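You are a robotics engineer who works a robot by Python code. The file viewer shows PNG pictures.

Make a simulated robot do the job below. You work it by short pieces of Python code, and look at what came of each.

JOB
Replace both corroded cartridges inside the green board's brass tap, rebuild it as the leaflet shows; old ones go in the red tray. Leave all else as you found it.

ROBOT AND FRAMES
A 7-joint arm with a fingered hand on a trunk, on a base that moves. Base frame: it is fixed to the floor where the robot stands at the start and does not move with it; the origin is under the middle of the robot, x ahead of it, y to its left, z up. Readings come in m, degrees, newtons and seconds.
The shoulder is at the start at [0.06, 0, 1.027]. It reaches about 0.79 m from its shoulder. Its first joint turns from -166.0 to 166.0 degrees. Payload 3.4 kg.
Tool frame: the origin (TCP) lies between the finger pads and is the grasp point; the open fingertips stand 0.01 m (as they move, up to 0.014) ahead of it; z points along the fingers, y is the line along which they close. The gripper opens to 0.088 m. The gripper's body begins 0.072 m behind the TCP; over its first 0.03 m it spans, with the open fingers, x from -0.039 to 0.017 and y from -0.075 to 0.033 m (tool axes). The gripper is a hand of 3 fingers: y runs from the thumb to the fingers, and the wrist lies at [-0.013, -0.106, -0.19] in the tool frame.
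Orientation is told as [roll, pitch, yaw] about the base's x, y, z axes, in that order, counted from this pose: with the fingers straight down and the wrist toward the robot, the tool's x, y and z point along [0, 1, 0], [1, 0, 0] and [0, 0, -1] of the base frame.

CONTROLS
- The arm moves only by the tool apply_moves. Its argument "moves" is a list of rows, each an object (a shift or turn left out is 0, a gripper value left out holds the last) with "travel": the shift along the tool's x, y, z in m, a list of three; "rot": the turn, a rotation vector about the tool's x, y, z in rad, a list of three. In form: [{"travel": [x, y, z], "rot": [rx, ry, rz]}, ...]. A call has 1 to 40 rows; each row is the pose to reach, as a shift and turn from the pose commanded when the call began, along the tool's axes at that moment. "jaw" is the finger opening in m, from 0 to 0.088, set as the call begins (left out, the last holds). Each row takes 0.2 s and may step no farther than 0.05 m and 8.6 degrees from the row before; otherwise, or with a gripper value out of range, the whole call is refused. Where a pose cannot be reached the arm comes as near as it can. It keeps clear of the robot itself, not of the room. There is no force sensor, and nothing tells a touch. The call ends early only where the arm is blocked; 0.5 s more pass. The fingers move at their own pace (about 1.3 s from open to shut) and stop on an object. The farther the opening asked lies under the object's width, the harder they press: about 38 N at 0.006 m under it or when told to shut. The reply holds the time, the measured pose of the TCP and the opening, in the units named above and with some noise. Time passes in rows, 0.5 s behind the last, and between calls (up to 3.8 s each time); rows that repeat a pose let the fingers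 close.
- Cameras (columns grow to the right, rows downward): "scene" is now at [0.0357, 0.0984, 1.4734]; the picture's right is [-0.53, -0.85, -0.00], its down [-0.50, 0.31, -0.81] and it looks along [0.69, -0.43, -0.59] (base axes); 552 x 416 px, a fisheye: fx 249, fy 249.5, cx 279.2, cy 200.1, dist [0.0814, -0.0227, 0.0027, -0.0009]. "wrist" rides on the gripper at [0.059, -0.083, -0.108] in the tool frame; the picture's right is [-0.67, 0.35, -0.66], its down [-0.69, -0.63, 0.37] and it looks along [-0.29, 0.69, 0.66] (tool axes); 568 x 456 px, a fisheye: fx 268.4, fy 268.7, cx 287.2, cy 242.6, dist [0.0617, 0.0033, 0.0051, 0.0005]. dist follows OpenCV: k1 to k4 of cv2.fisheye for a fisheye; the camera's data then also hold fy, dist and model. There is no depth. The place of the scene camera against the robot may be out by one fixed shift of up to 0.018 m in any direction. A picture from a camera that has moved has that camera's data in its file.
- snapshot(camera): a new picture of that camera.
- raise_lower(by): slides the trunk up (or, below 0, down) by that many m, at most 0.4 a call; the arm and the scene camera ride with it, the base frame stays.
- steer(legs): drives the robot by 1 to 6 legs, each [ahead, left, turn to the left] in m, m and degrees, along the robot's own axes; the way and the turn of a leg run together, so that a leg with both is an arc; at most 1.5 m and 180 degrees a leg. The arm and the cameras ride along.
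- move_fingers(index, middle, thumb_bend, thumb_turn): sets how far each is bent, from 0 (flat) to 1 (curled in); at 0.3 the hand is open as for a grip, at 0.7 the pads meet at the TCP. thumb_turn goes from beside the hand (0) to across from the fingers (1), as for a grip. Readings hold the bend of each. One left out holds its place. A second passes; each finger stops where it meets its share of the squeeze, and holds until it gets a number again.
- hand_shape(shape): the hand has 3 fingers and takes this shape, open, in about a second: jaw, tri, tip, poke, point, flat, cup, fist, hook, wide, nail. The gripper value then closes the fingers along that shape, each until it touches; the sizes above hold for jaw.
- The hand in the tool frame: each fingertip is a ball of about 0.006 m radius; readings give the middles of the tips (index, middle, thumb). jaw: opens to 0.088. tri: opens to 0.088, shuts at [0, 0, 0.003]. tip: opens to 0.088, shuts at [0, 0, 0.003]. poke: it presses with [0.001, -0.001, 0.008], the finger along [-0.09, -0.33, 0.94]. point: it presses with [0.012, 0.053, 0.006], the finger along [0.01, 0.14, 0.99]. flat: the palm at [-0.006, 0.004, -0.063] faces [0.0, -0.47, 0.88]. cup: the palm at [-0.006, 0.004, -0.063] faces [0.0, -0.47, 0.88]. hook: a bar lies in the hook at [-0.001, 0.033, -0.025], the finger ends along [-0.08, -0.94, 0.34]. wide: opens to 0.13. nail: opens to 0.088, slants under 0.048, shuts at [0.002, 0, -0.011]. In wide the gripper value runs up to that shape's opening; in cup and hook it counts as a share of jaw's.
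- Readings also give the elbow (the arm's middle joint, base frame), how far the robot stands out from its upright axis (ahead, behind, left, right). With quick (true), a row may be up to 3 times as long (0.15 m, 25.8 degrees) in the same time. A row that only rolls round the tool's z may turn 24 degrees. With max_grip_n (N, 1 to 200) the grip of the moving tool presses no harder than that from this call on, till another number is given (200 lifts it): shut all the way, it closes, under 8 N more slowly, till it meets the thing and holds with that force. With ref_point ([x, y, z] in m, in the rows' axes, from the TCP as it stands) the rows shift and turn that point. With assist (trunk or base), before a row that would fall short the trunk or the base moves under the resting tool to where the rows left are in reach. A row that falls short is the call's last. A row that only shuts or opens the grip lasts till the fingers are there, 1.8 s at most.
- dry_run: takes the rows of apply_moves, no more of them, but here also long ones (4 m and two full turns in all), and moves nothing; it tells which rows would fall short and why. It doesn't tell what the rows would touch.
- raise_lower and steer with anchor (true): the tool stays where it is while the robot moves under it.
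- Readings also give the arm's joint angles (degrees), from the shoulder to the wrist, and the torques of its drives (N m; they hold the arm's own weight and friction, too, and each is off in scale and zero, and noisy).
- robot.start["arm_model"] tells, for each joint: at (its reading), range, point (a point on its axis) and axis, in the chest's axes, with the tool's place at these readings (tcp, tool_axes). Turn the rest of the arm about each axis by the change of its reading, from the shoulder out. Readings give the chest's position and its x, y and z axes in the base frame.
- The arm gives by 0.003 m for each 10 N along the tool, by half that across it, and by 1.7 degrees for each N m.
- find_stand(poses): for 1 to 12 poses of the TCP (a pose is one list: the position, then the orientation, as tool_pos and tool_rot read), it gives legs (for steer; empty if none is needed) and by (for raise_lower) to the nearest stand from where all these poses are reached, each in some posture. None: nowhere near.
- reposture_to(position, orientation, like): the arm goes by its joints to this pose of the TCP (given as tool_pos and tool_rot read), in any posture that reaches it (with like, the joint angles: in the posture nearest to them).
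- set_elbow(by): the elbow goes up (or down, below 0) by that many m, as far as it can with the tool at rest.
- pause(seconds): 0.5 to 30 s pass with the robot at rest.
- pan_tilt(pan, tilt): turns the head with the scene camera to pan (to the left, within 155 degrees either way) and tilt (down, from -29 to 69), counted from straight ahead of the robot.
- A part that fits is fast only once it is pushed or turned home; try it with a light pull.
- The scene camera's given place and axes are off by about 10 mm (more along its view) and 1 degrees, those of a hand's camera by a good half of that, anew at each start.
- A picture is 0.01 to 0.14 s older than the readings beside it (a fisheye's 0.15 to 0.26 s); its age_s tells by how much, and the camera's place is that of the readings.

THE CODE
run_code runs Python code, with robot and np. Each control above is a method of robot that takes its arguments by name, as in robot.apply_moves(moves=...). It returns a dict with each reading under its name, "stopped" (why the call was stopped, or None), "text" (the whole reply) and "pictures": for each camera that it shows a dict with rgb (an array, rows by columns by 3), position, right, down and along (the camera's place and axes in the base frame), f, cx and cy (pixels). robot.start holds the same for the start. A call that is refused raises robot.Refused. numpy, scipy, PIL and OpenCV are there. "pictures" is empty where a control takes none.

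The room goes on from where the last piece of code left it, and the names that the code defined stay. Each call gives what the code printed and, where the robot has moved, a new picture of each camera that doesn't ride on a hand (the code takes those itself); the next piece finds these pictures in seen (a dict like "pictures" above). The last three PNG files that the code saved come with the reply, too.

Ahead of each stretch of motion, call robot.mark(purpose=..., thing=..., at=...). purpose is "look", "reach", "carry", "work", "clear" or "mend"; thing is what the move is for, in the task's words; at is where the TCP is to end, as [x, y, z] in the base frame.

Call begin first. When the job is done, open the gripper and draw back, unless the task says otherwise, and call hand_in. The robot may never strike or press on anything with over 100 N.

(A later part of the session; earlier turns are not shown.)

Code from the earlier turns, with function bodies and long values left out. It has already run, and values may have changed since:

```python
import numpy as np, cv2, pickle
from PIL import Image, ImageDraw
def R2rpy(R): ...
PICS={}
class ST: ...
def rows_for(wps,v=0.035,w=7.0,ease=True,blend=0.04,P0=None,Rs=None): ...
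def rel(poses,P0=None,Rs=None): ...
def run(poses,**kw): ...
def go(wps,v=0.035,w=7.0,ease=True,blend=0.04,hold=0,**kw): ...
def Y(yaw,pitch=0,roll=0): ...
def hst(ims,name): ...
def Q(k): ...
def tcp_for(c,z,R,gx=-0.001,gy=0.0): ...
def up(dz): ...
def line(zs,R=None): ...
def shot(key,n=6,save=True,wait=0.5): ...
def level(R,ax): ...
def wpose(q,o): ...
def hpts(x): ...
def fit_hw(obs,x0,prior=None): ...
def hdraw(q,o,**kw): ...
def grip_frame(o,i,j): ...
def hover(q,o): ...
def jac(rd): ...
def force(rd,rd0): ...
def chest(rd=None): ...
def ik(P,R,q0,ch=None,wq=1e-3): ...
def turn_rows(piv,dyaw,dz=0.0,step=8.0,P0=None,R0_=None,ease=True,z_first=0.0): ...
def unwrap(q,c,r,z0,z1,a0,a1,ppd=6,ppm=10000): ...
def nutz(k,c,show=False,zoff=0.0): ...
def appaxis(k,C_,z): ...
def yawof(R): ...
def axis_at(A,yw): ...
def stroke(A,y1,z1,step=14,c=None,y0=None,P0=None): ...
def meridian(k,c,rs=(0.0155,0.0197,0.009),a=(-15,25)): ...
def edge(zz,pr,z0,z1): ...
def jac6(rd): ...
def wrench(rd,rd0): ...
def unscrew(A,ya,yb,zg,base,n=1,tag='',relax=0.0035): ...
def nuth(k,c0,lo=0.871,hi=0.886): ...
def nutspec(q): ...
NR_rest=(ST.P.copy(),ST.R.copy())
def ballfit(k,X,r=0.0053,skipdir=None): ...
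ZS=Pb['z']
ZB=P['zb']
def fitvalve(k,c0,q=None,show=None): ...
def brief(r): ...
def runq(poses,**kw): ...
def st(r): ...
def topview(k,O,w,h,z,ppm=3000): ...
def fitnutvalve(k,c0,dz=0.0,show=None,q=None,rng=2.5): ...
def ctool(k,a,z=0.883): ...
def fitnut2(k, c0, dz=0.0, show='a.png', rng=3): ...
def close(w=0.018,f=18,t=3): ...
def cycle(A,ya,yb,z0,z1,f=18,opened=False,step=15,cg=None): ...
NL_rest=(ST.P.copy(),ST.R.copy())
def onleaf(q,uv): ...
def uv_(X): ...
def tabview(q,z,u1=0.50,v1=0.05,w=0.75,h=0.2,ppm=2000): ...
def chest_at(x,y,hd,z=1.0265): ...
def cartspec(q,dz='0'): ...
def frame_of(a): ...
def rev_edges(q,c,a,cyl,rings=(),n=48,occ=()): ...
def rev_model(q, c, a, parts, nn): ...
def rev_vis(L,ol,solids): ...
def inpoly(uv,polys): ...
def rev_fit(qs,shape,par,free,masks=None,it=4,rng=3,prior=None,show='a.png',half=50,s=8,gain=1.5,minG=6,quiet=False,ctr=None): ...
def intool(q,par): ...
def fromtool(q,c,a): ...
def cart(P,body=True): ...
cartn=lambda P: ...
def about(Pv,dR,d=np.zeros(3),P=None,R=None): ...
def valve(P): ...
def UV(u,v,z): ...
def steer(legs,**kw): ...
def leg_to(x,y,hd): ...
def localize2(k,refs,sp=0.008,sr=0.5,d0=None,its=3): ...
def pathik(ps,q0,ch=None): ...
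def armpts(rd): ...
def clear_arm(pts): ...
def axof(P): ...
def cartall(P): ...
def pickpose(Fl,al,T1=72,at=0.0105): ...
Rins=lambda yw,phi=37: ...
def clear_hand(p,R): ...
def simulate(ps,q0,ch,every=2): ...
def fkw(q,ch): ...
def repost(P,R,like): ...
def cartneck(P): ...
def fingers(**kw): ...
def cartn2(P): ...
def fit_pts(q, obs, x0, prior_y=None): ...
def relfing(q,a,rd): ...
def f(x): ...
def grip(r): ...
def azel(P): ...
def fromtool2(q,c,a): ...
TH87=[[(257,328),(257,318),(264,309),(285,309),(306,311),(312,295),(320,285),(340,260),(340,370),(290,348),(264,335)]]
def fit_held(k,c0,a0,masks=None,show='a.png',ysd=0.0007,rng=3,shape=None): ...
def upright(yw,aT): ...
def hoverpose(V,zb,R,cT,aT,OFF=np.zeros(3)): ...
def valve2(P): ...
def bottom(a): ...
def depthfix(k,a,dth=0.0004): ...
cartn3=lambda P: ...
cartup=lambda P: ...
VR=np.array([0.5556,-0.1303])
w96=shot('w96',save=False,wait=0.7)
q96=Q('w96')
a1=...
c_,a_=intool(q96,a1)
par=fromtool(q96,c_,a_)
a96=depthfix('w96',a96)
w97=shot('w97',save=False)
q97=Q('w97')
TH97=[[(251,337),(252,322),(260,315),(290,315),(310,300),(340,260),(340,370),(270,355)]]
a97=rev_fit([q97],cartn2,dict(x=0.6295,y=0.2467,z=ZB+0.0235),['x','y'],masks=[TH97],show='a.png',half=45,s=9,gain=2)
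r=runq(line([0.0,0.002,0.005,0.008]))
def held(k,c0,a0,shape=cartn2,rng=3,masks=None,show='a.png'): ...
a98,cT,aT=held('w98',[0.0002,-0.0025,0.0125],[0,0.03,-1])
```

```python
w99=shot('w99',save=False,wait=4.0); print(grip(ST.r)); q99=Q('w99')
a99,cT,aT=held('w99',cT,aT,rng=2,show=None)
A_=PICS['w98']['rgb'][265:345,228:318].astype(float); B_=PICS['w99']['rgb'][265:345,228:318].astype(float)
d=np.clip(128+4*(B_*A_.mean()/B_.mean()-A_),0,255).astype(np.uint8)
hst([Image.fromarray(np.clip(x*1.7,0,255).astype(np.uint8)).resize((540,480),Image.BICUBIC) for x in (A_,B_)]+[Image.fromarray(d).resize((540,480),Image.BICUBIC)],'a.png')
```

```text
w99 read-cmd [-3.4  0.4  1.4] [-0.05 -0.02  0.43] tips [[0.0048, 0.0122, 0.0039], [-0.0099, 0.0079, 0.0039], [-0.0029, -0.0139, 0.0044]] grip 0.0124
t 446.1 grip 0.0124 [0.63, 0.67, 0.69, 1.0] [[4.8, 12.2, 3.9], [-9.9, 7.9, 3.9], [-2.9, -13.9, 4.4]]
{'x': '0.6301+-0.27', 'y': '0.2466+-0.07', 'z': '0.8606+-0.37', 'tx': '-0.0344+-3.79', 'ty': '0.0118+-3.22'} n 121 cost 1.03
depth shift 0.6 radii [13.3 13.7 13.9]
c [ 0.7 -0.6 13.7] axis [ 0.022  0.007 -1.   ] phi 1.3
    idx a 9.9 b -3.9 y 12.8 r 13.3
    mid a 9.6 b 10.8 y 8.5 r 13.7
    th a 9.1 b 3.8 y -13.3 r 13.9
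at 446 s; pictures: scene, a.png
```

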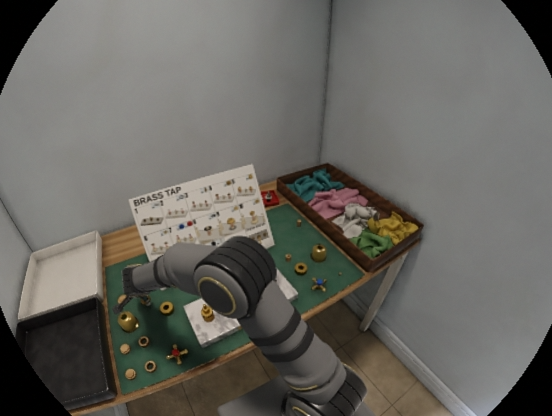

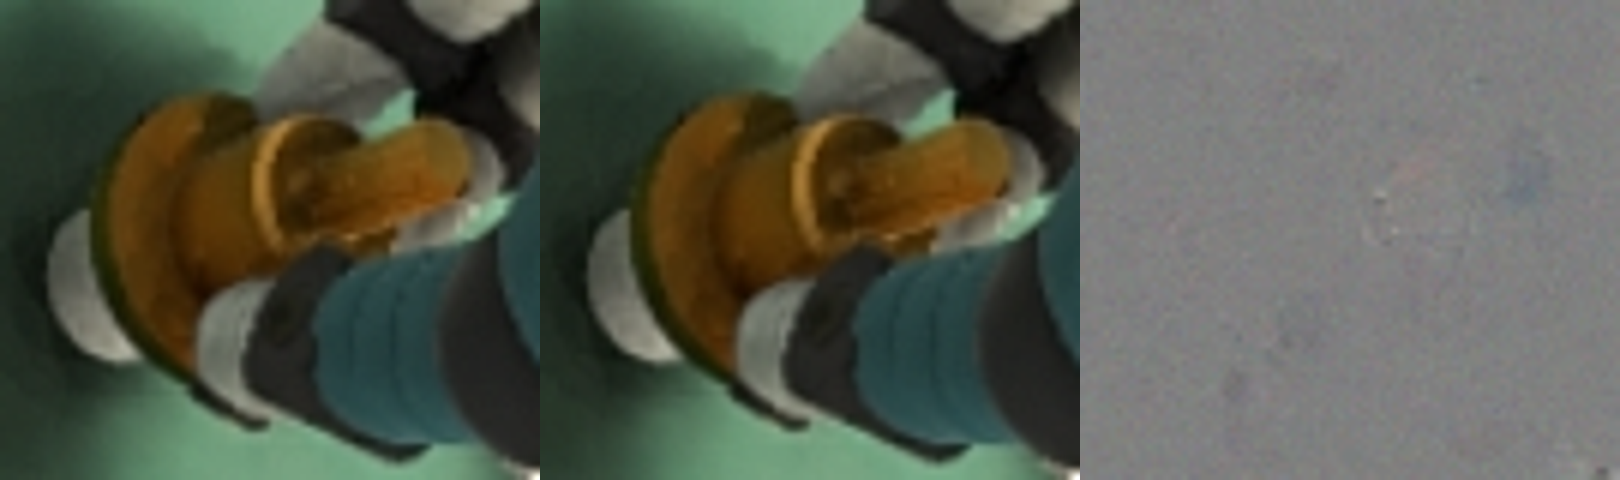

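```python
OFF=np.array([-0.002,0.0003,0.0005])
Ri=upright(52,aT); Hh_=hoverpose(VR,0.8836+0.009,Ri,cT,aT,OFF); print(Hh_)
w_a=[(ST.P+[0,0,0.05],ST.R),(np.array([0.63,0.16,1.02]),Y(22,-1)),(np.array([0.625,0.06,1.065]),Y(27,-1)),(np.array([0.62,-0.09,1.065]),Y(40,-1)),(np.array([0.58,-0.14,1.0]),Ri),(Hh_+[0,0,0.025],Ri),(Hh_,Ri)]
ps=rows_for(w_a,v=0.025,w=5,blend=0.05); print(len(ps)); o=simulate(ps,ST.r['joint angles'],chest(ST.r),3)
cl=min(clear_hand(*p_)[0] for p_ in ps); print('min hand-spout',cl)
rr=robot.dry_run(moves=rel(ps)); print(rr['text'][:120])
if cl>0.035 and rr['text'].startswith('every'):
    r=run(ps[:6]); print(grip(r))
    if abs(r['grip_width']-0.0124)<0.0022:
        r=run(ps[6:]); print(grip(r),clear_arm(armpts(r)))
    w100=shot('w100')
```

```text
[ 0.55873008 -0.13081169  0.92954704]
26
0 [0.634 0.245 0.882] [-16  35  20  92 -58  27  65] e 0.0 arm-spout 0.162 hand spout/table [0.216 0.084] wrist [0.53 0.2  1.07]
3 [0.633 0.226 0.945] [ -7  28  28  93 -47  32  51] e 0.0 arm-spout 0.172 hand spout/table [0.198 0.146] wrist [0.53 0.18 1.13]
6 [0.631 0.177 1.001] [  7  18  36  96 -32  35  32] e 0.0 arm-spout 0.179 hand spout/table [0.152 0.202] wrist [0.53 0.12 1.19]
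9 [0.628 0.115 1.04 ] [ 23   9  42  99 -10  36   6] e 0.0 arm-spout 0.162 hand spout/table [0.108 0.241] wrist [0.53 0.06 1.23]
12 [0.625 0.046 1.064] [ 34   1  38 101  14  42 -23] e 0.0 arm-spout 0.144 hand spout/table [0.089 0.265] wrist [ 0.53 -0.02  1.25]
15 [ 0.622 -0.028  1.065] [ 42   1  31 102  28  49 -50] e 0.0 arm-spout 0.146 hand spout/table [0.065 0.266] wrist [ 0.54 -0.1   1.25]
18 [ 0.613 -0.096  1.054] [ 48   4  27 100  35  58 -69] e 0.0 arm-spout 0.172 hand spout/table [0.085 0.255] wrist [ 0.54 -0.18  1.24]
21 [ 0.582 -0.134  1.001] [ 53   7  24 106  38  62 -90] e 0.0 arm-spout 0.175 hand spout/table [0.082 0.202] wrist [ 0.53 -0.23  1.19]
24 [ 0.559 -0.131  0.939] [  55    8   24  117   42   53 -100] e 0.0 arm-spout 0.157 hand spout/table [0.064 0.14 ] wrist [ 0.51 -0.23  1.13]
25 [ 0.559 -0.131  0.93 ] [  55   10   24  118   43   52 -101] e 0.0 arm-spout 0.158 hand spout/table [0.065 0.13 ] wrist [ 0.51 -0.23  1.12]
min hand-spout 0.06402197309467712
every row is in reach
fingertips at the last pose, as now bent (base frame): [[0.561, -0.118, 0.925], [0.571, -0.13, 0.9
t 447.8 stop None pos [0.6272, 0.1931, 0.9832] rot [0.0, -1.4, 21.2] err mm [-4.4 -0.1  1.1] deg [ 0.  -0.   0.2] grip 0.0123
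   q [2.0, 20.2, 33.3, 96.3, -36.6, 33.0, 38.4] tq [-0.05, -7.84, 1.54, -5.82, -0.12, -0.33, -0.02] trunk 1.0256
t 447.8 grip 0.0123 [0.63, 0.67, 0.69, 1.0] [[4.8, 12.2, 3.9], [-9.9, 7.9, 3.9], [-2.9, -13.9, 4.4]]
t 452.7 stop None pos [0.5559, -0.1324, 0.927] rot [1.3, -0.3, 52.4] err mm [-2.8 -1.6 -2.5] deg [-0.   0.1  0.4] grip 0.0123
   q [59.4, 10.6, 28.9, 118.0, 41.3, 51.3, -100.8] tq [0.09, -6.4, 0.81, -4.82, 0.39, 0.15, 0.03] trunk 1.0271
t 452.7 grip 0.0123 [0.63, 0.68, 0.69, 1.0] [[4.8, 12.2, 3.9], [-9.9, 7.9, 3.9], [-2.9, -13.9, 4.4]] [0.241 0.242 0.185 0.159]
w100 read-cmd [-1.3 -2.  -2. ] [0.03 0.03 0.34] tips [[0.0048, 0.0122, 0.0039], [-0.0099, 0.0079, 0.0039], [-0.0029, -0.0139, 0.0044]] grip 0.0123
at 453 s; pictures: scene, w.png
```

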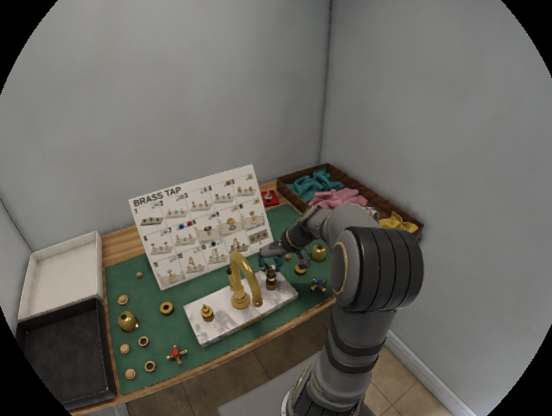

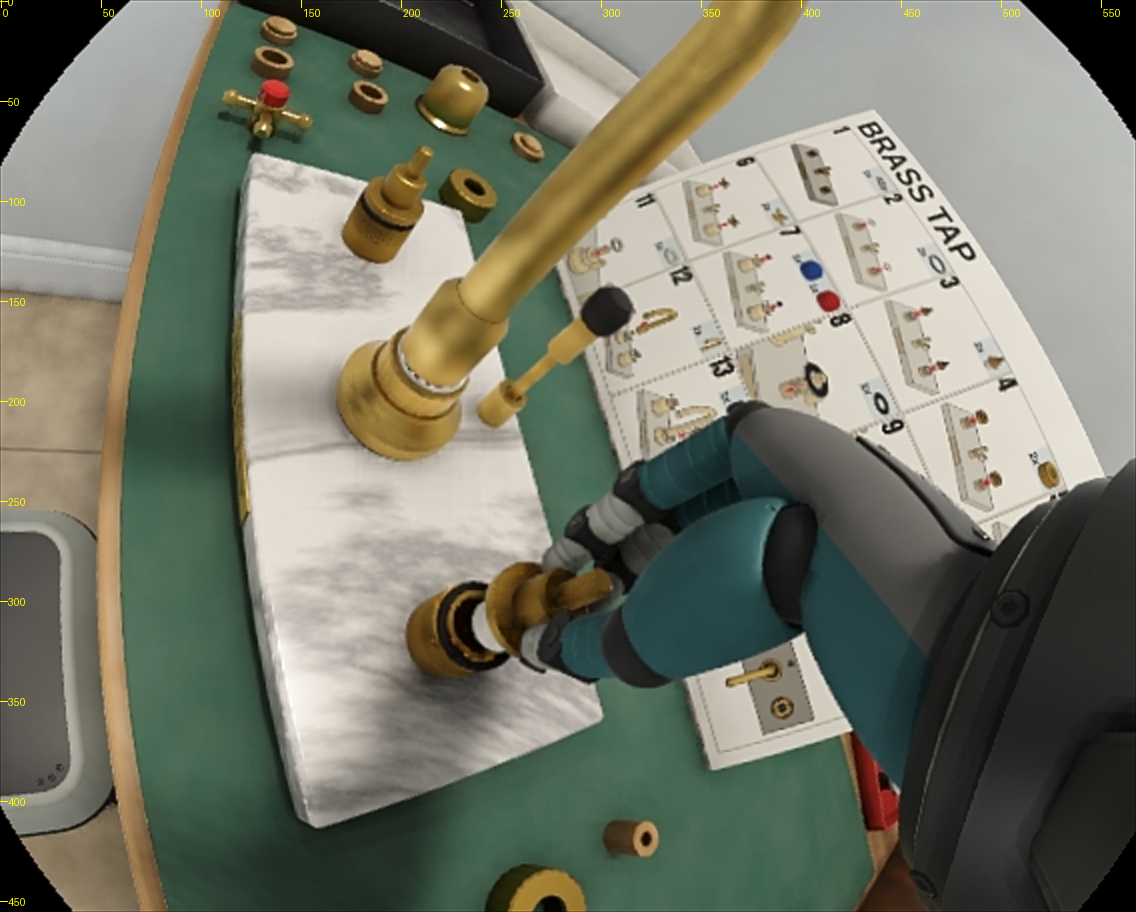

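```python
q100=localize2('w100',['w6','w2'],sp=0.003,sr=0.3)
MKV=[[(233,310),(240,298),(243,282),(270,275),(290,340),(262,332),(246,328),(237,322)]]
TH98=[[(259,330),(259,318),(266,309),(278,304),(306,304),(312,295),(320,285),(340,260),(340,370),(290,345),(270,337)]]
v100=rev_fit([q100],valve2,dict(x=VR[0],y=VR[1],z=ZS),['x','y'],masks=[MKV],half=36,s=12,rng=2,gain=1.8,show='b.png')
a100,cT,aT=held('w100',cT,aT,rng=2,masks=TH98)
B_=bottom(a100); print('bottom',B_,'rel',np.round((B_[:2]-[v100['x'],v100['y']])*1e3,1),'axis',np.round(axof(a100),3))
```

```text
w100 n [52, 48] d [ 1.   0.6 -0. ] [-0.05  0.01 -0.02] off [-0.3 -1.4 -2.1] rms 0.08
{'x': '0.5554+-0.05', 'y': '-0.1306+-0.05'} n 141 cost 1.59
{'x': '0.5562+-0.24', 'y': '-0.1325+-0.10', 'z': '0.9156+-0.37', 'tx': '-0.0028+-4.06', 'ty': '0.0058+-2.50'} n 120 cost 1.5
depth shift 2.0 radii [13.4 13.7 13.8]
c [ 0.6 -0.7 13.5] axis [ 0.028  0.009 -1.   ] phi 1.7
    idx a 9.8 b -4.0 y 12.8 r 13.4
    mid a 9.3 b 10.7 y 8.5 r 13.7
    th a 8.8 b 3.7 y -13.3 r 13.8
bottom [ 0.55745507 -0.13227849  0.89020052] rel [ 2.1 -1.7] axis [-0.003  0.006  1.   ]
at 453 s; pictures: b.png, a.png
```

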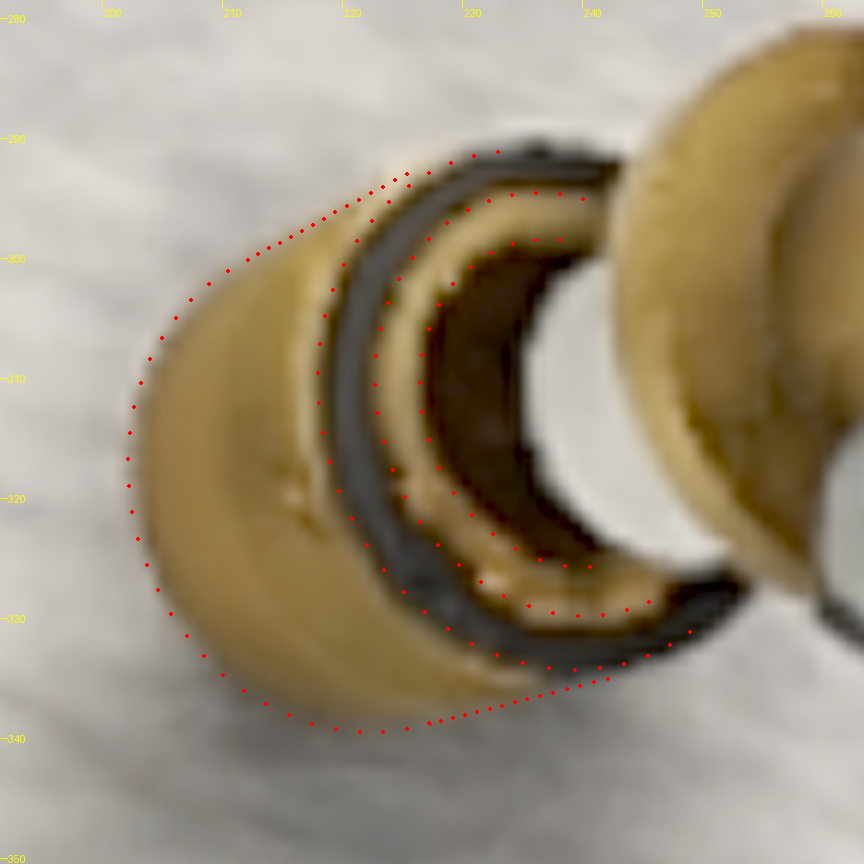

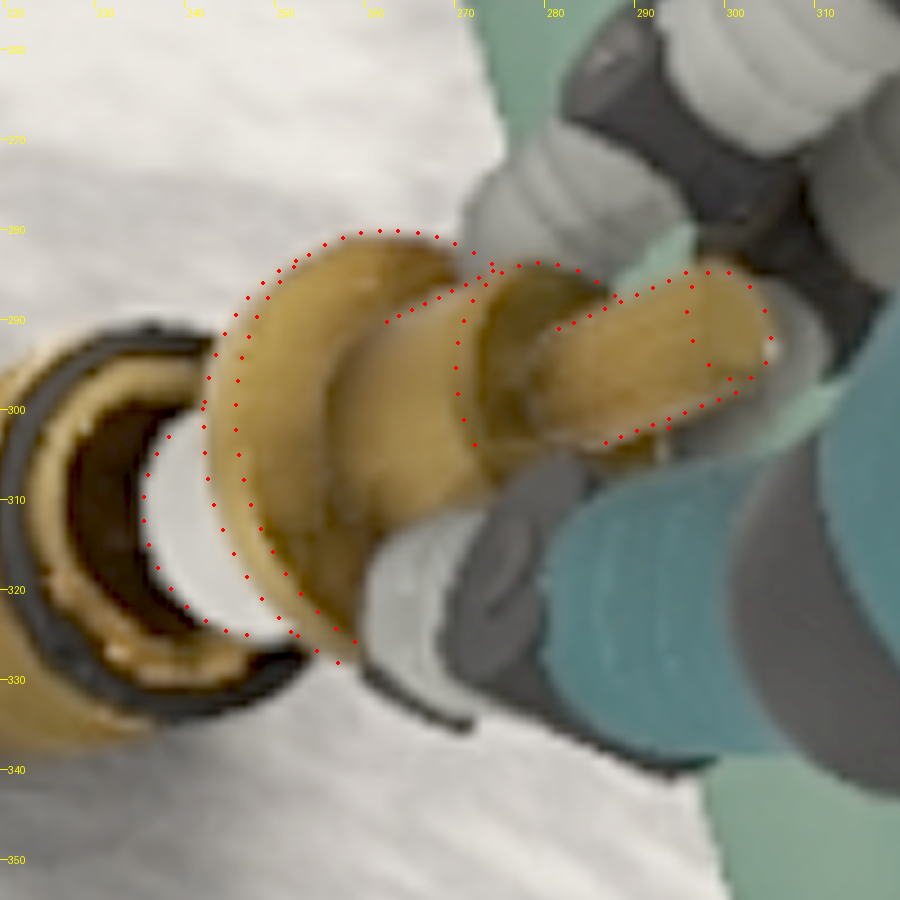

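```python
P1_=ST.P+np.array([-0.002,0.0016,-0.004])
r=runq(rows_for([(P1_,ST.R)],v=0.0025))
w101=shot('w101',save=False); q101=localize2('w101',['w6','w2'],sp=0.003,sr=0.3)
v101=rev_fit([q101],valve2,dict(x=VR[0],y=VR[1],z=ZS),['x','y'],masks=[MKV],half=36,s=12,rng=2,gain=1.8,show='b.png')
a101,cT,aT=held('w101',cT,aT,rng=2,masks=TH98,show=None)
B_=bottom(a101); print('bottom',B_,'rel',np.round((B_[:2]-[v101['x'],v101['y']])*1e3,1),'axis',np.round(axof(a101),3))
```

```text
w101 read-cmd [ 0.3  0.3 -0.1] [0.07 0.03 0.4 ] tips [[0.0048, 0.0122, 0.0039], [-0.0099, 0.0079, 0.0039], [-0.0029, -0.0139, 0.0044]] grip 0.0123
w101 n [55, 48] d [ 0.9 -0.7 -0.6] [-0.08  0.04 -0.01] off [ 1.2 -0.4 -0.6] rms 0.13
{'x': '0.5557+-0.05', 'y': '-0.1307+-0.05'} n 139 cost 1.64
{'x': '0.5555+-0.23', 'y': '-0.1300+-0.10', 'z': '0.9133+-0.36', 'tx': '-0.0037+-3.98', 'ty': '0.0047+-2.37'} n 119 cost 1.44
depth shift 2.3 radii [13.5 13.7 13.7]
c [ 0.5 -0.7 13.4] axis [ 0.028  0.007 -1.   ] phi 1.7
    idx a 9.8 b -4.0 y 12.9 r 13.5
    mid a 9.3 b 10.7 y 8.6 r 13.7
    th a 8.8 b 3.7 y -13.2 r 13.7
bottom [ 0.55694598 -0.12969753  0.887668  ] rel [1.3 1. ] axis [-0.004  0.005  1.   ]
at 455 s; pictures: scene, b.png
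```

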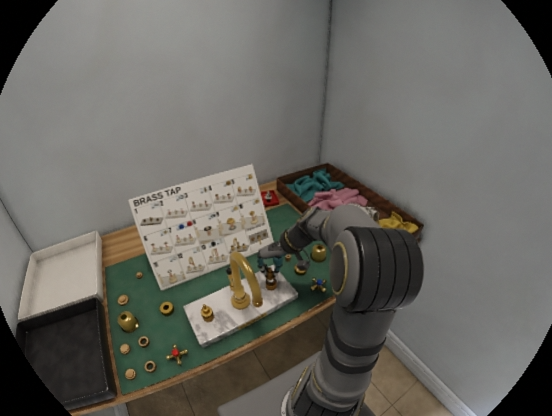

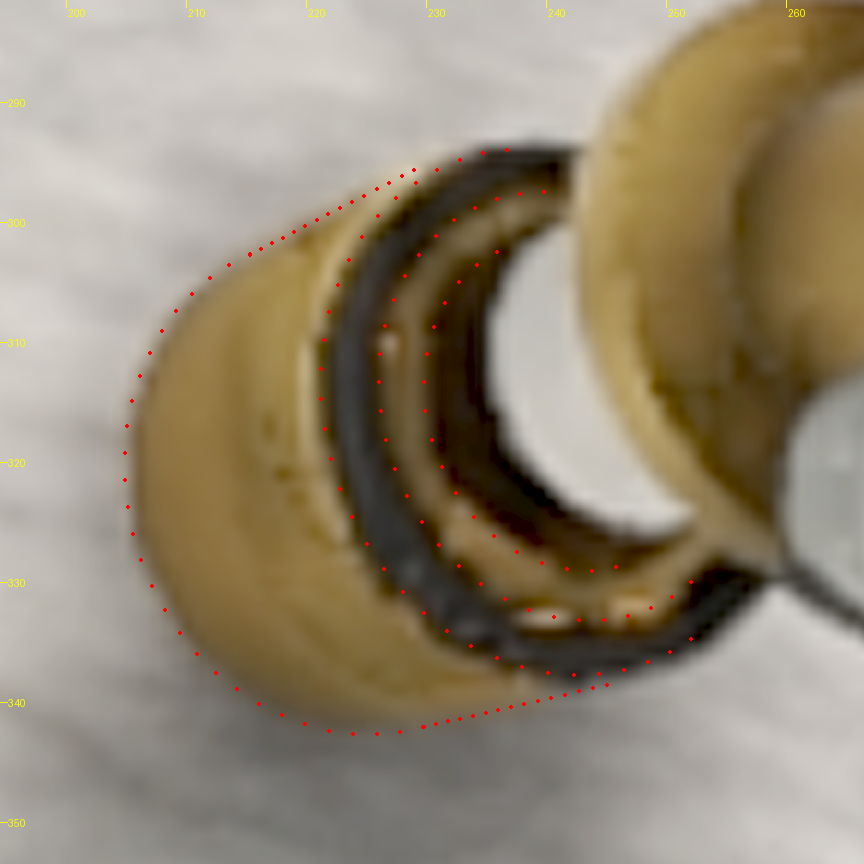

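```python
rA=dict(ST.r); P0=ST.P.copy()+[-0.0009,-0.0008,0]
r=runq([(P0+[0,0,-z],ST.R) for z in (0.001,0.002,0.003,0.004,0.005,0.0062,0.0075)]); print(st(r),force(r,rA),grip(r))
w102=shot('w102',save=False); q102=localize2('w102',['w6','w2'],sp=0.003,sr=0.3)
a102,c2,a2_=held('w102',cT,aT,rng=2,masks=TH98,shape=cartn3); B_=bottom(a102); print('bottom',B_,'axis',np.round(axof(a102),3))
```

```text
t 456.6 err [ 0.9 -0.3 -0.5] yaw 52.3 grip 0.0123 q [59, 12, 29, 119, 42, 50, -102] [-0.6 -0.1  1.4] t 456.6 grip 0.0123 [0.63, 0.68, 0.69, 1.0] [[4.8, 12.2, 3.9], [-9.9, 7.9, 3.9], [-2.9, -13.9, 4.4]]
w102 read-cmd [ 1.2 -0.7 -0.3] [0.02 0.04 0.34] tips [[0.0048, 0.0122, 0.0039], [-0.0099, 0.0079, 0.0039], [-0.0029, -0.0139, 0.0044]] grip 0.0123
w102 n [53, 49] d [ 0.6  0.1 -0.2] [-0.03  0.02 -0.05] off [ 1.7 -0.5 -0.5] rms 0.15
{'x': '0.5549+-0.27', 'y': '-0.1308+-0.15', 'z': '0.9057+-0.44', 'tx': '0.0243+-9.94', 'ty': '0.0046+-4.04'} n 107 cost 1.69
depth shift 2.0 radii [13.4 13.8 13.8]
c [ 0.9 -0.9 13.5] axis [ 0.006  0.024 -1.   ] phi 1.4
    idx a 9.9 b -3.9 y 12.8 r 13.4
    mid a 9.7 b 10.8 y 8.5 r 13.8
    th a 8.7 b 3.8 y -13.2 r 13.8
bottom [ 0.5555687  -0.13054017  0.88031045] axis [0.024 0.005 1.   ]
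at 457 s; pictures: scene, a.png
```

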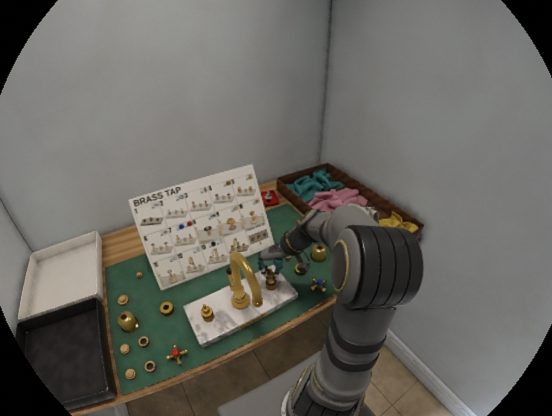

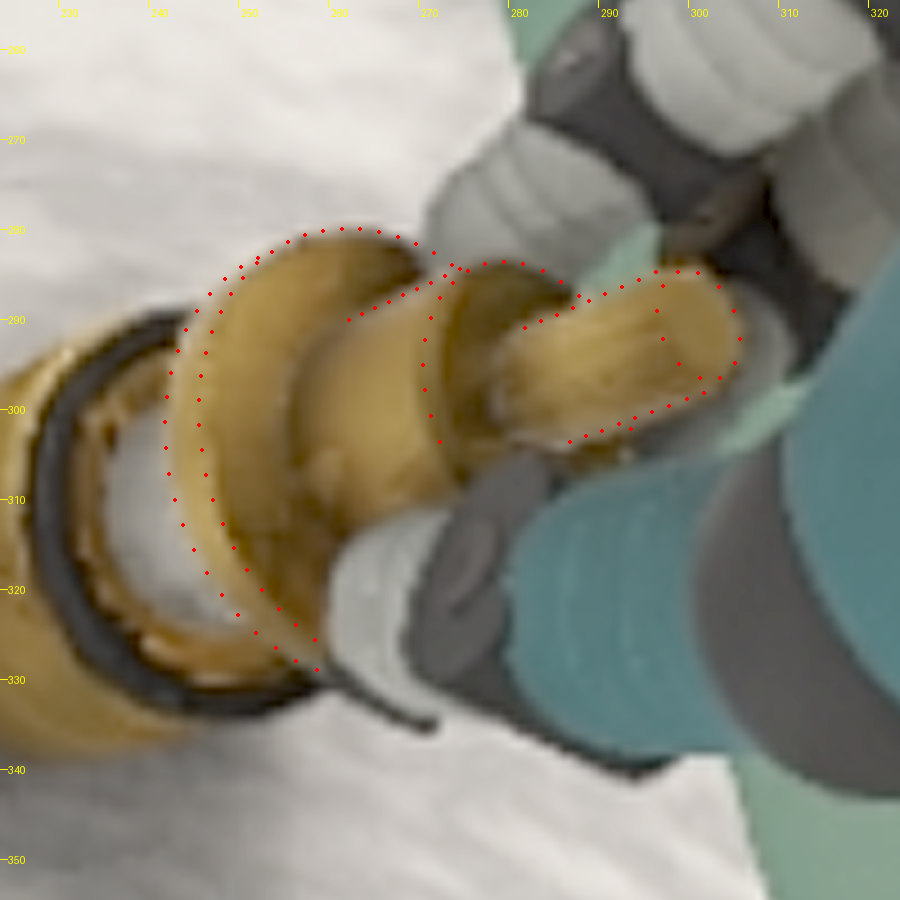

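```python
robot.mark(purpose='work',thing='new cartridge into the right valve',at=up(-0.018).tolist())
r=runq(line([-0.002,-0.005,-0.008,-0.011,-0.013])); print(st(r),force(r,rA),grip(r)); rB=dict(r)
if force(r,rA)[2]<6:
    r=runq(line([-0.0015,-0.003,-0.004,-0.005])); print(st(r),force(r,rB),grip(r))
w103=shot('w103',save=False); q103=localize2('w103',['w6','w2'],sp=0.003,sr=0.3)
a103=rev_fit([q103],cartup,dict(x=0.5556,y=-0.1306,z=0.8895),['z'],masks=[TH98],show='a.png',half=45,s=10,rng=2)
print(NR_rest[0],R2rpy(NR_rest[1]),NL_rest[0],R2rpy(NL_rest[1]))
```

```text
t 458.4 err [ 0.3 -0.3  0.1] yaw 52.4 grip 0.0123 q [59, 13, 29, 120, 42, 48, -104] [-0.6 -0.3  1.3] t 458.4 grip 0.0123 [0.63, 0.68, 0.69, 1.0] [[4.8, 12.2, 3.9], [-9.9, 7.9, 3.9], [-2.9, -13.9, 4.4]]
t 459.4 err [0.5 0.2 2. ] yaw 52.3 grip 0.0123 q [59, 14, 29, 120, 42, 47, -104] [ 0.5 -0.   1. ] t 459.4 grip 0.0123 [0.63, 0.68, 0.69, 1.0] [[4.8, 12.2, 3.9], [-9.9, 7.9, 3.9], [-2.9, -13.9, 4.4]]
w103 read-cmd [ 0.3 -0.6  1.5] [-0.06  0.18  0.37] tips [[0.0048, 0.0122, 0.0039], [-0.0099, 0.0079, 0.0039], [-0.0029, -0.0139, 0.0044]] grip 0.0123
w103 n [52, 48] d [0.7 0.1 0.3] [-0.   -0.03 -0.08] off [ 1.  -0.5  1.8] rms 0.14
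{'z': '0.8898+-0.13'} n 57 cost 1.76
[ 0.59450681 -0.24650228  0.83872623] [ 0.  0. 53.] [0.593      0.186      0.83998372] [0. 0. 0.]
at 460 s; pictures: scene, a.png
```

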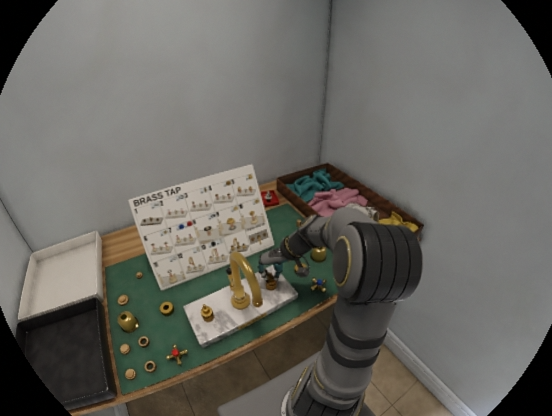

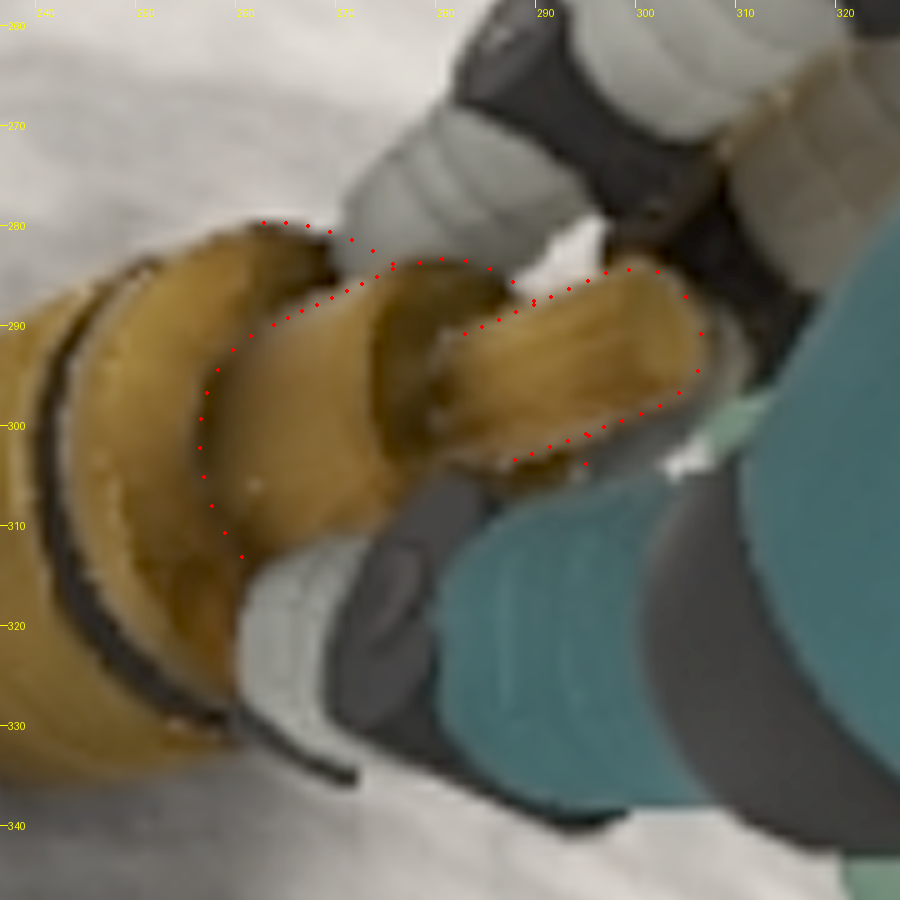

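```python
r=runq(line([-0.001,-0.002])); print(st(r),force(r,rB),grip(r))
robot.mark(purpose='clear',thing='new right cartridge',at=up(0.04).tolist())
r=runq([(up(0.0015),ST.R)]*3,jaw=0.052); print(st(r),r['shape'])
R=Y(68); OFF=np.array([0.001,-0.0005,0.0005])
G=tcp_for((0.594,-0.249),0.8405,R,gx=-0.001,gy=-0.0012)-OFF
robot.mark(purpose='reach',thing='right knurled nut',at=G.tolist())
r=go([(up(0.042),ST.R),(G+[-0.008,0.03,0.085],Y(64)),(G+[0,0,0.035],R)],v=0.03,blend=0.03)
w104=shot('w104'); q104=localize2('w104',['w9','w2'],sp=0.002,sr=0.2)
ND=dict(r=0.0198,h=0.0185,rh=0.0095)
def nut(P):
    g=type('g',(),ND); return [('c',g.r-0.0003,-0.0003),('c',g.rh,0),('c',g.r-0.0002,-g.h,-90,90),('s',g.r,-g.h,0)],[(g.r,-g.h,0)]
THo=[[(240,350),(243,335),(252,328),(275,326),(298,322),(312,300),(320,285),(340,260),(340,375),(260,375)]]
n104=rev_fit([q104],nut,dict(x=0.594,y=-0.249,z=ZB+0.0185),['x','y'],masks=[THo],show='a.png',half=45,s=9)
a104=rev_fit([q104],cartup,dict(x=0.5556,y=-0.1306,z=0.8895),['z'],show='b.png',half=35,s=10,rng=2)
```

```text
t 460.9 err [-0.7 -1.2  1.6] yaw 52.3 grip 0.0117 q [59, 14, 29, 120, 42, 47, -104] [ 1.2 -1.5  2.3] t 460.9 grip 0.0117 [0.63, 0.67, 0.69, 1.0] [[5.8, 12.3, 4.4], [-8.9, 10.2, 2.7], [-3.1, -12.5, 3.8]]
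t 462.2 err [-0.6 -1.  -0.8] yaw 52.3 grip 0.046 q [59, 14, 29, 120, 42, 47, -104] jaw
t 464.4 stop None pos [0.5932, -0.2453, 0.8746] rot [0.2, -0.3, 68.6] err mm [ 0.7  1.7 -0.4] deg [0.4 0.1 0.6] grip 0.0521
   q [59.6, 39.0, 21.9, 87.9, 25.2, 65.6, -113.9] tq [0.43, -9.64, 1.58, -4.55, 0.37, 0.15, -0.04] trunk 1.0271
w104 read-cmd [ 1.5  0.5 -0. ] [0.35 0.08 0.46] tips [[0.0047, 0.0321, 0.0029], [-0.0087, 0.0318, 0.0023], [-0.0001, -0.0324, 0.0028]] grip 0.0521
w104 n [60, 60] d [ 0.  -0.4 -0.2] [-0.    0.02 -0.1 ] off [ 1.6  0.1 -0.3] rms 0.07
{'x': '0.5928+-0.05', 'y': '-0.2505+-0.05'} n 131 cost 1.6
{'z': '0.8891+-0.06'} n 83 cost 1.17
at 465 s; pictures: scene, w.png, a.png, b.png
```

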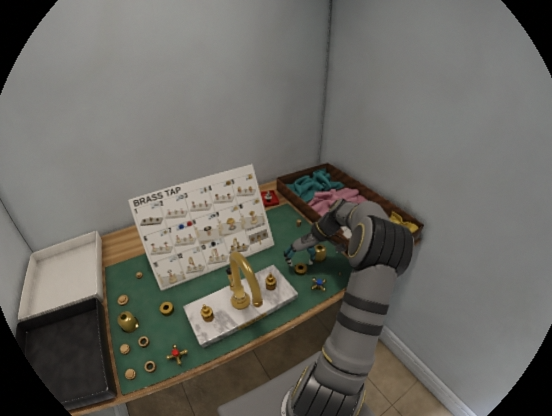

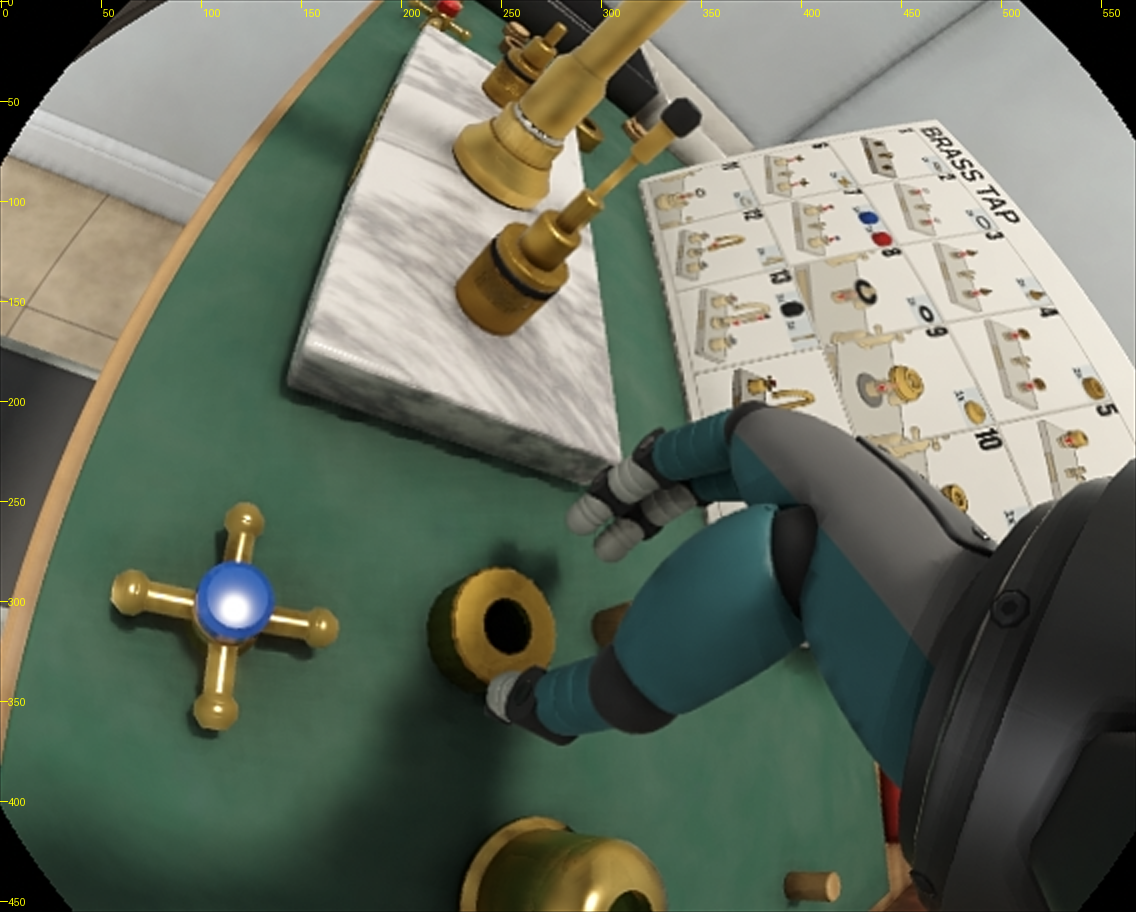

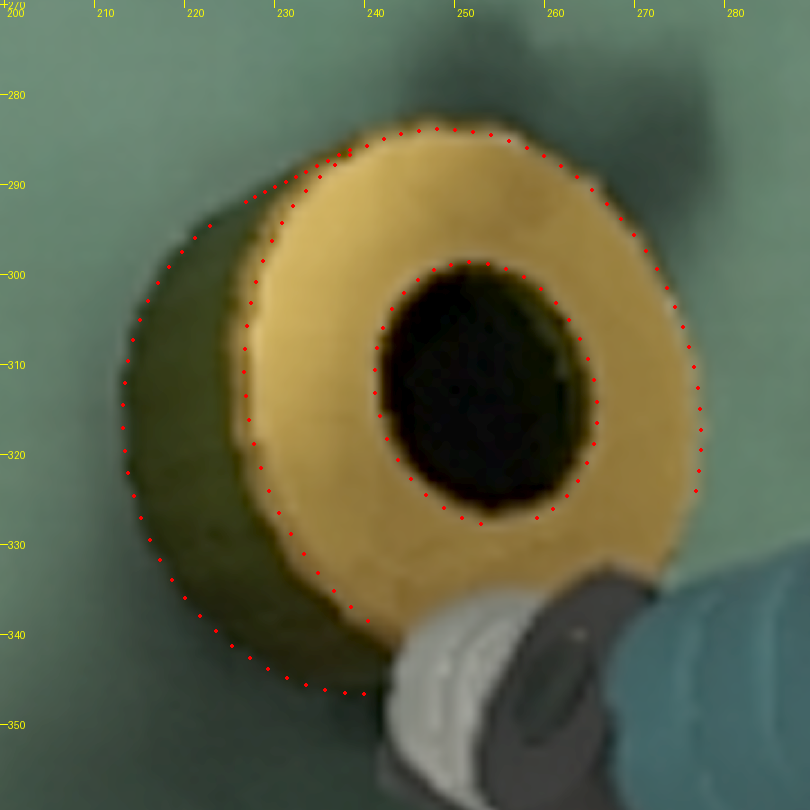

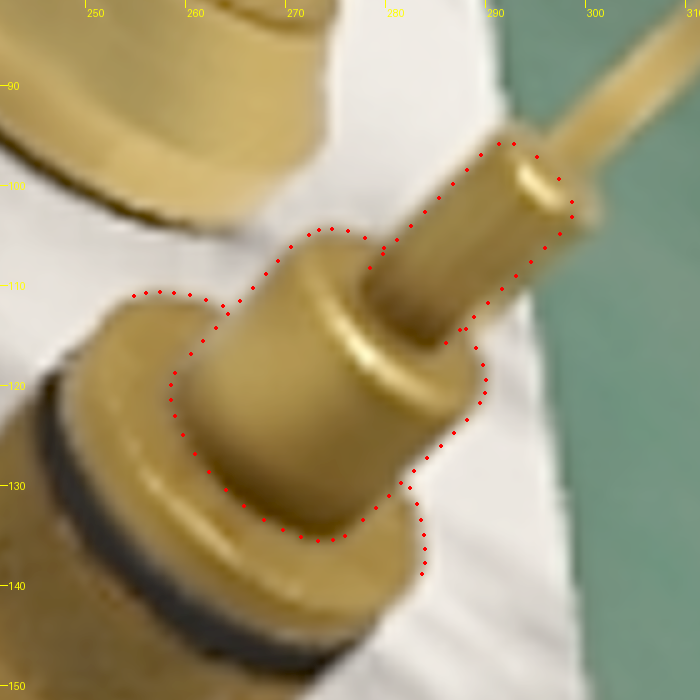

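```python
R=ST.R.copy(); OFF=np.array([0.0013,0.0,0.0])
G=tcp_for((0.5928,-0.2505),0.8403,R,gx=-0.0015,gy=-0.0012)-OFF
r=go([(G+[0,0,0.02],R),(G,R)],v=0.018)
r=close(w=0.018,f=12); print(grip(r))
robot.mark(purpose='carry',thing='right knurled nut onto the right valve',at=[float(VR[0]),float(VR[1]),0.891])
r=runq(line([0.002,0.006,0.012])); print(grip(r))
w105=shot('w105',save=False); q105=localize2('w105',['w9','w2'],sp=0.002,sr=0.2)
THn=[[(245,350),(247,333),(256,323),(275,320),(298,318),(312,298),(320,285),(340,260),(340,375),(260,375)]]
def heldnut(k,c0,a0,rng=3,show='a.png',dth=0.0,shape=None,masks=None):
    q=Q(k); par=fromtool(q,np.array(c0),np.array(a0))
    a=rev_fit([q],shape or nut,par,['x','y','z','tx','ty'],show=show,rng=rng,it=6,half=52,s=9,gain=1.6,masks=[masks or THn],prior={n:(par[n],0.001) for n in 'xyz'})
    c1,_=intool(q,a); print('raw c',np.round(c1*1e3,1))
    a=depthfix(k,a,dth); c_,a_=relfing(q,a,PICS[k]['rd']); return a,c_,a_
n105,cT,aT=heldnut('w105',[-0.0015,-0.0012,-0.0075],[0,0,-1])
```

```text
t 466.1 stop None pos [0.59, -0.2476, 0.8416] rot [0.2, -0.3, 68.5] err mm [-0.6  1.2  1.3] deg [0.4 0.1 0.5] grip 0.0521
   q [59.7, 42.8, 21.5, 88.9, 25.0, 61.8, -116.5] tq [-0.07, -9.98, 1.97, -3.85, 0.37, 0.16, -0.03] trunk 1.0271
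t 467.3 grip 0.0328 [0.57, 0.56, 0.55, 1.0] [[5.3, 20.5, 2.9], [-9.4, 22.1, 3.1], [-0.5, -24.8, 1.3]]
t 468.4 grip 0.0323 [0.57, 0.56, 0.55, 1.0] [[6.0, 19.8, 2.9], [-9.4, 22.1, 3.1], [-0.5, -24.8, 1.3]]
w105 read-cmd [ 0.7 -0.5 -0.1] [0.36 0.16 0.42] tips [[0.006, 0.0198, 0.0029], [-0.0094, 0.0221, 0.0031], [-0.0005, -0.0248, 0.0013]] grip 0.0323
w105 n [60, 60] d [0.6 0.8 0. ] [-0.01 -0.05 -0.09] off [ 1.3  0.3 -0.1] rms 0.07
{'x': '0.5930+-0.23', 'y': '-0.2510+-0.17', 'z': '0.8592+-0.32', 'tx': '-0.0311+-4.51', 'ty': '0.0009+-8.34'} n 104 cost 1.56
raw c [-1.9 -1.8 -7. ]
depth shift 0.8 radii [22.8 24.4 23.5]
c [-2.2 -1.4 -6.4] axis [ 0.033 -0.006 -0.999] phi 1.9
    idx a -9.1 b -8.6 y 21.1 r 22.8
    mid a -9.9 b 6.8 y 23.4 r 24.4
    th a -7.5 b -2.0 y -23.5 r 23.5
at 469 s; pictures: scene, a.png
```

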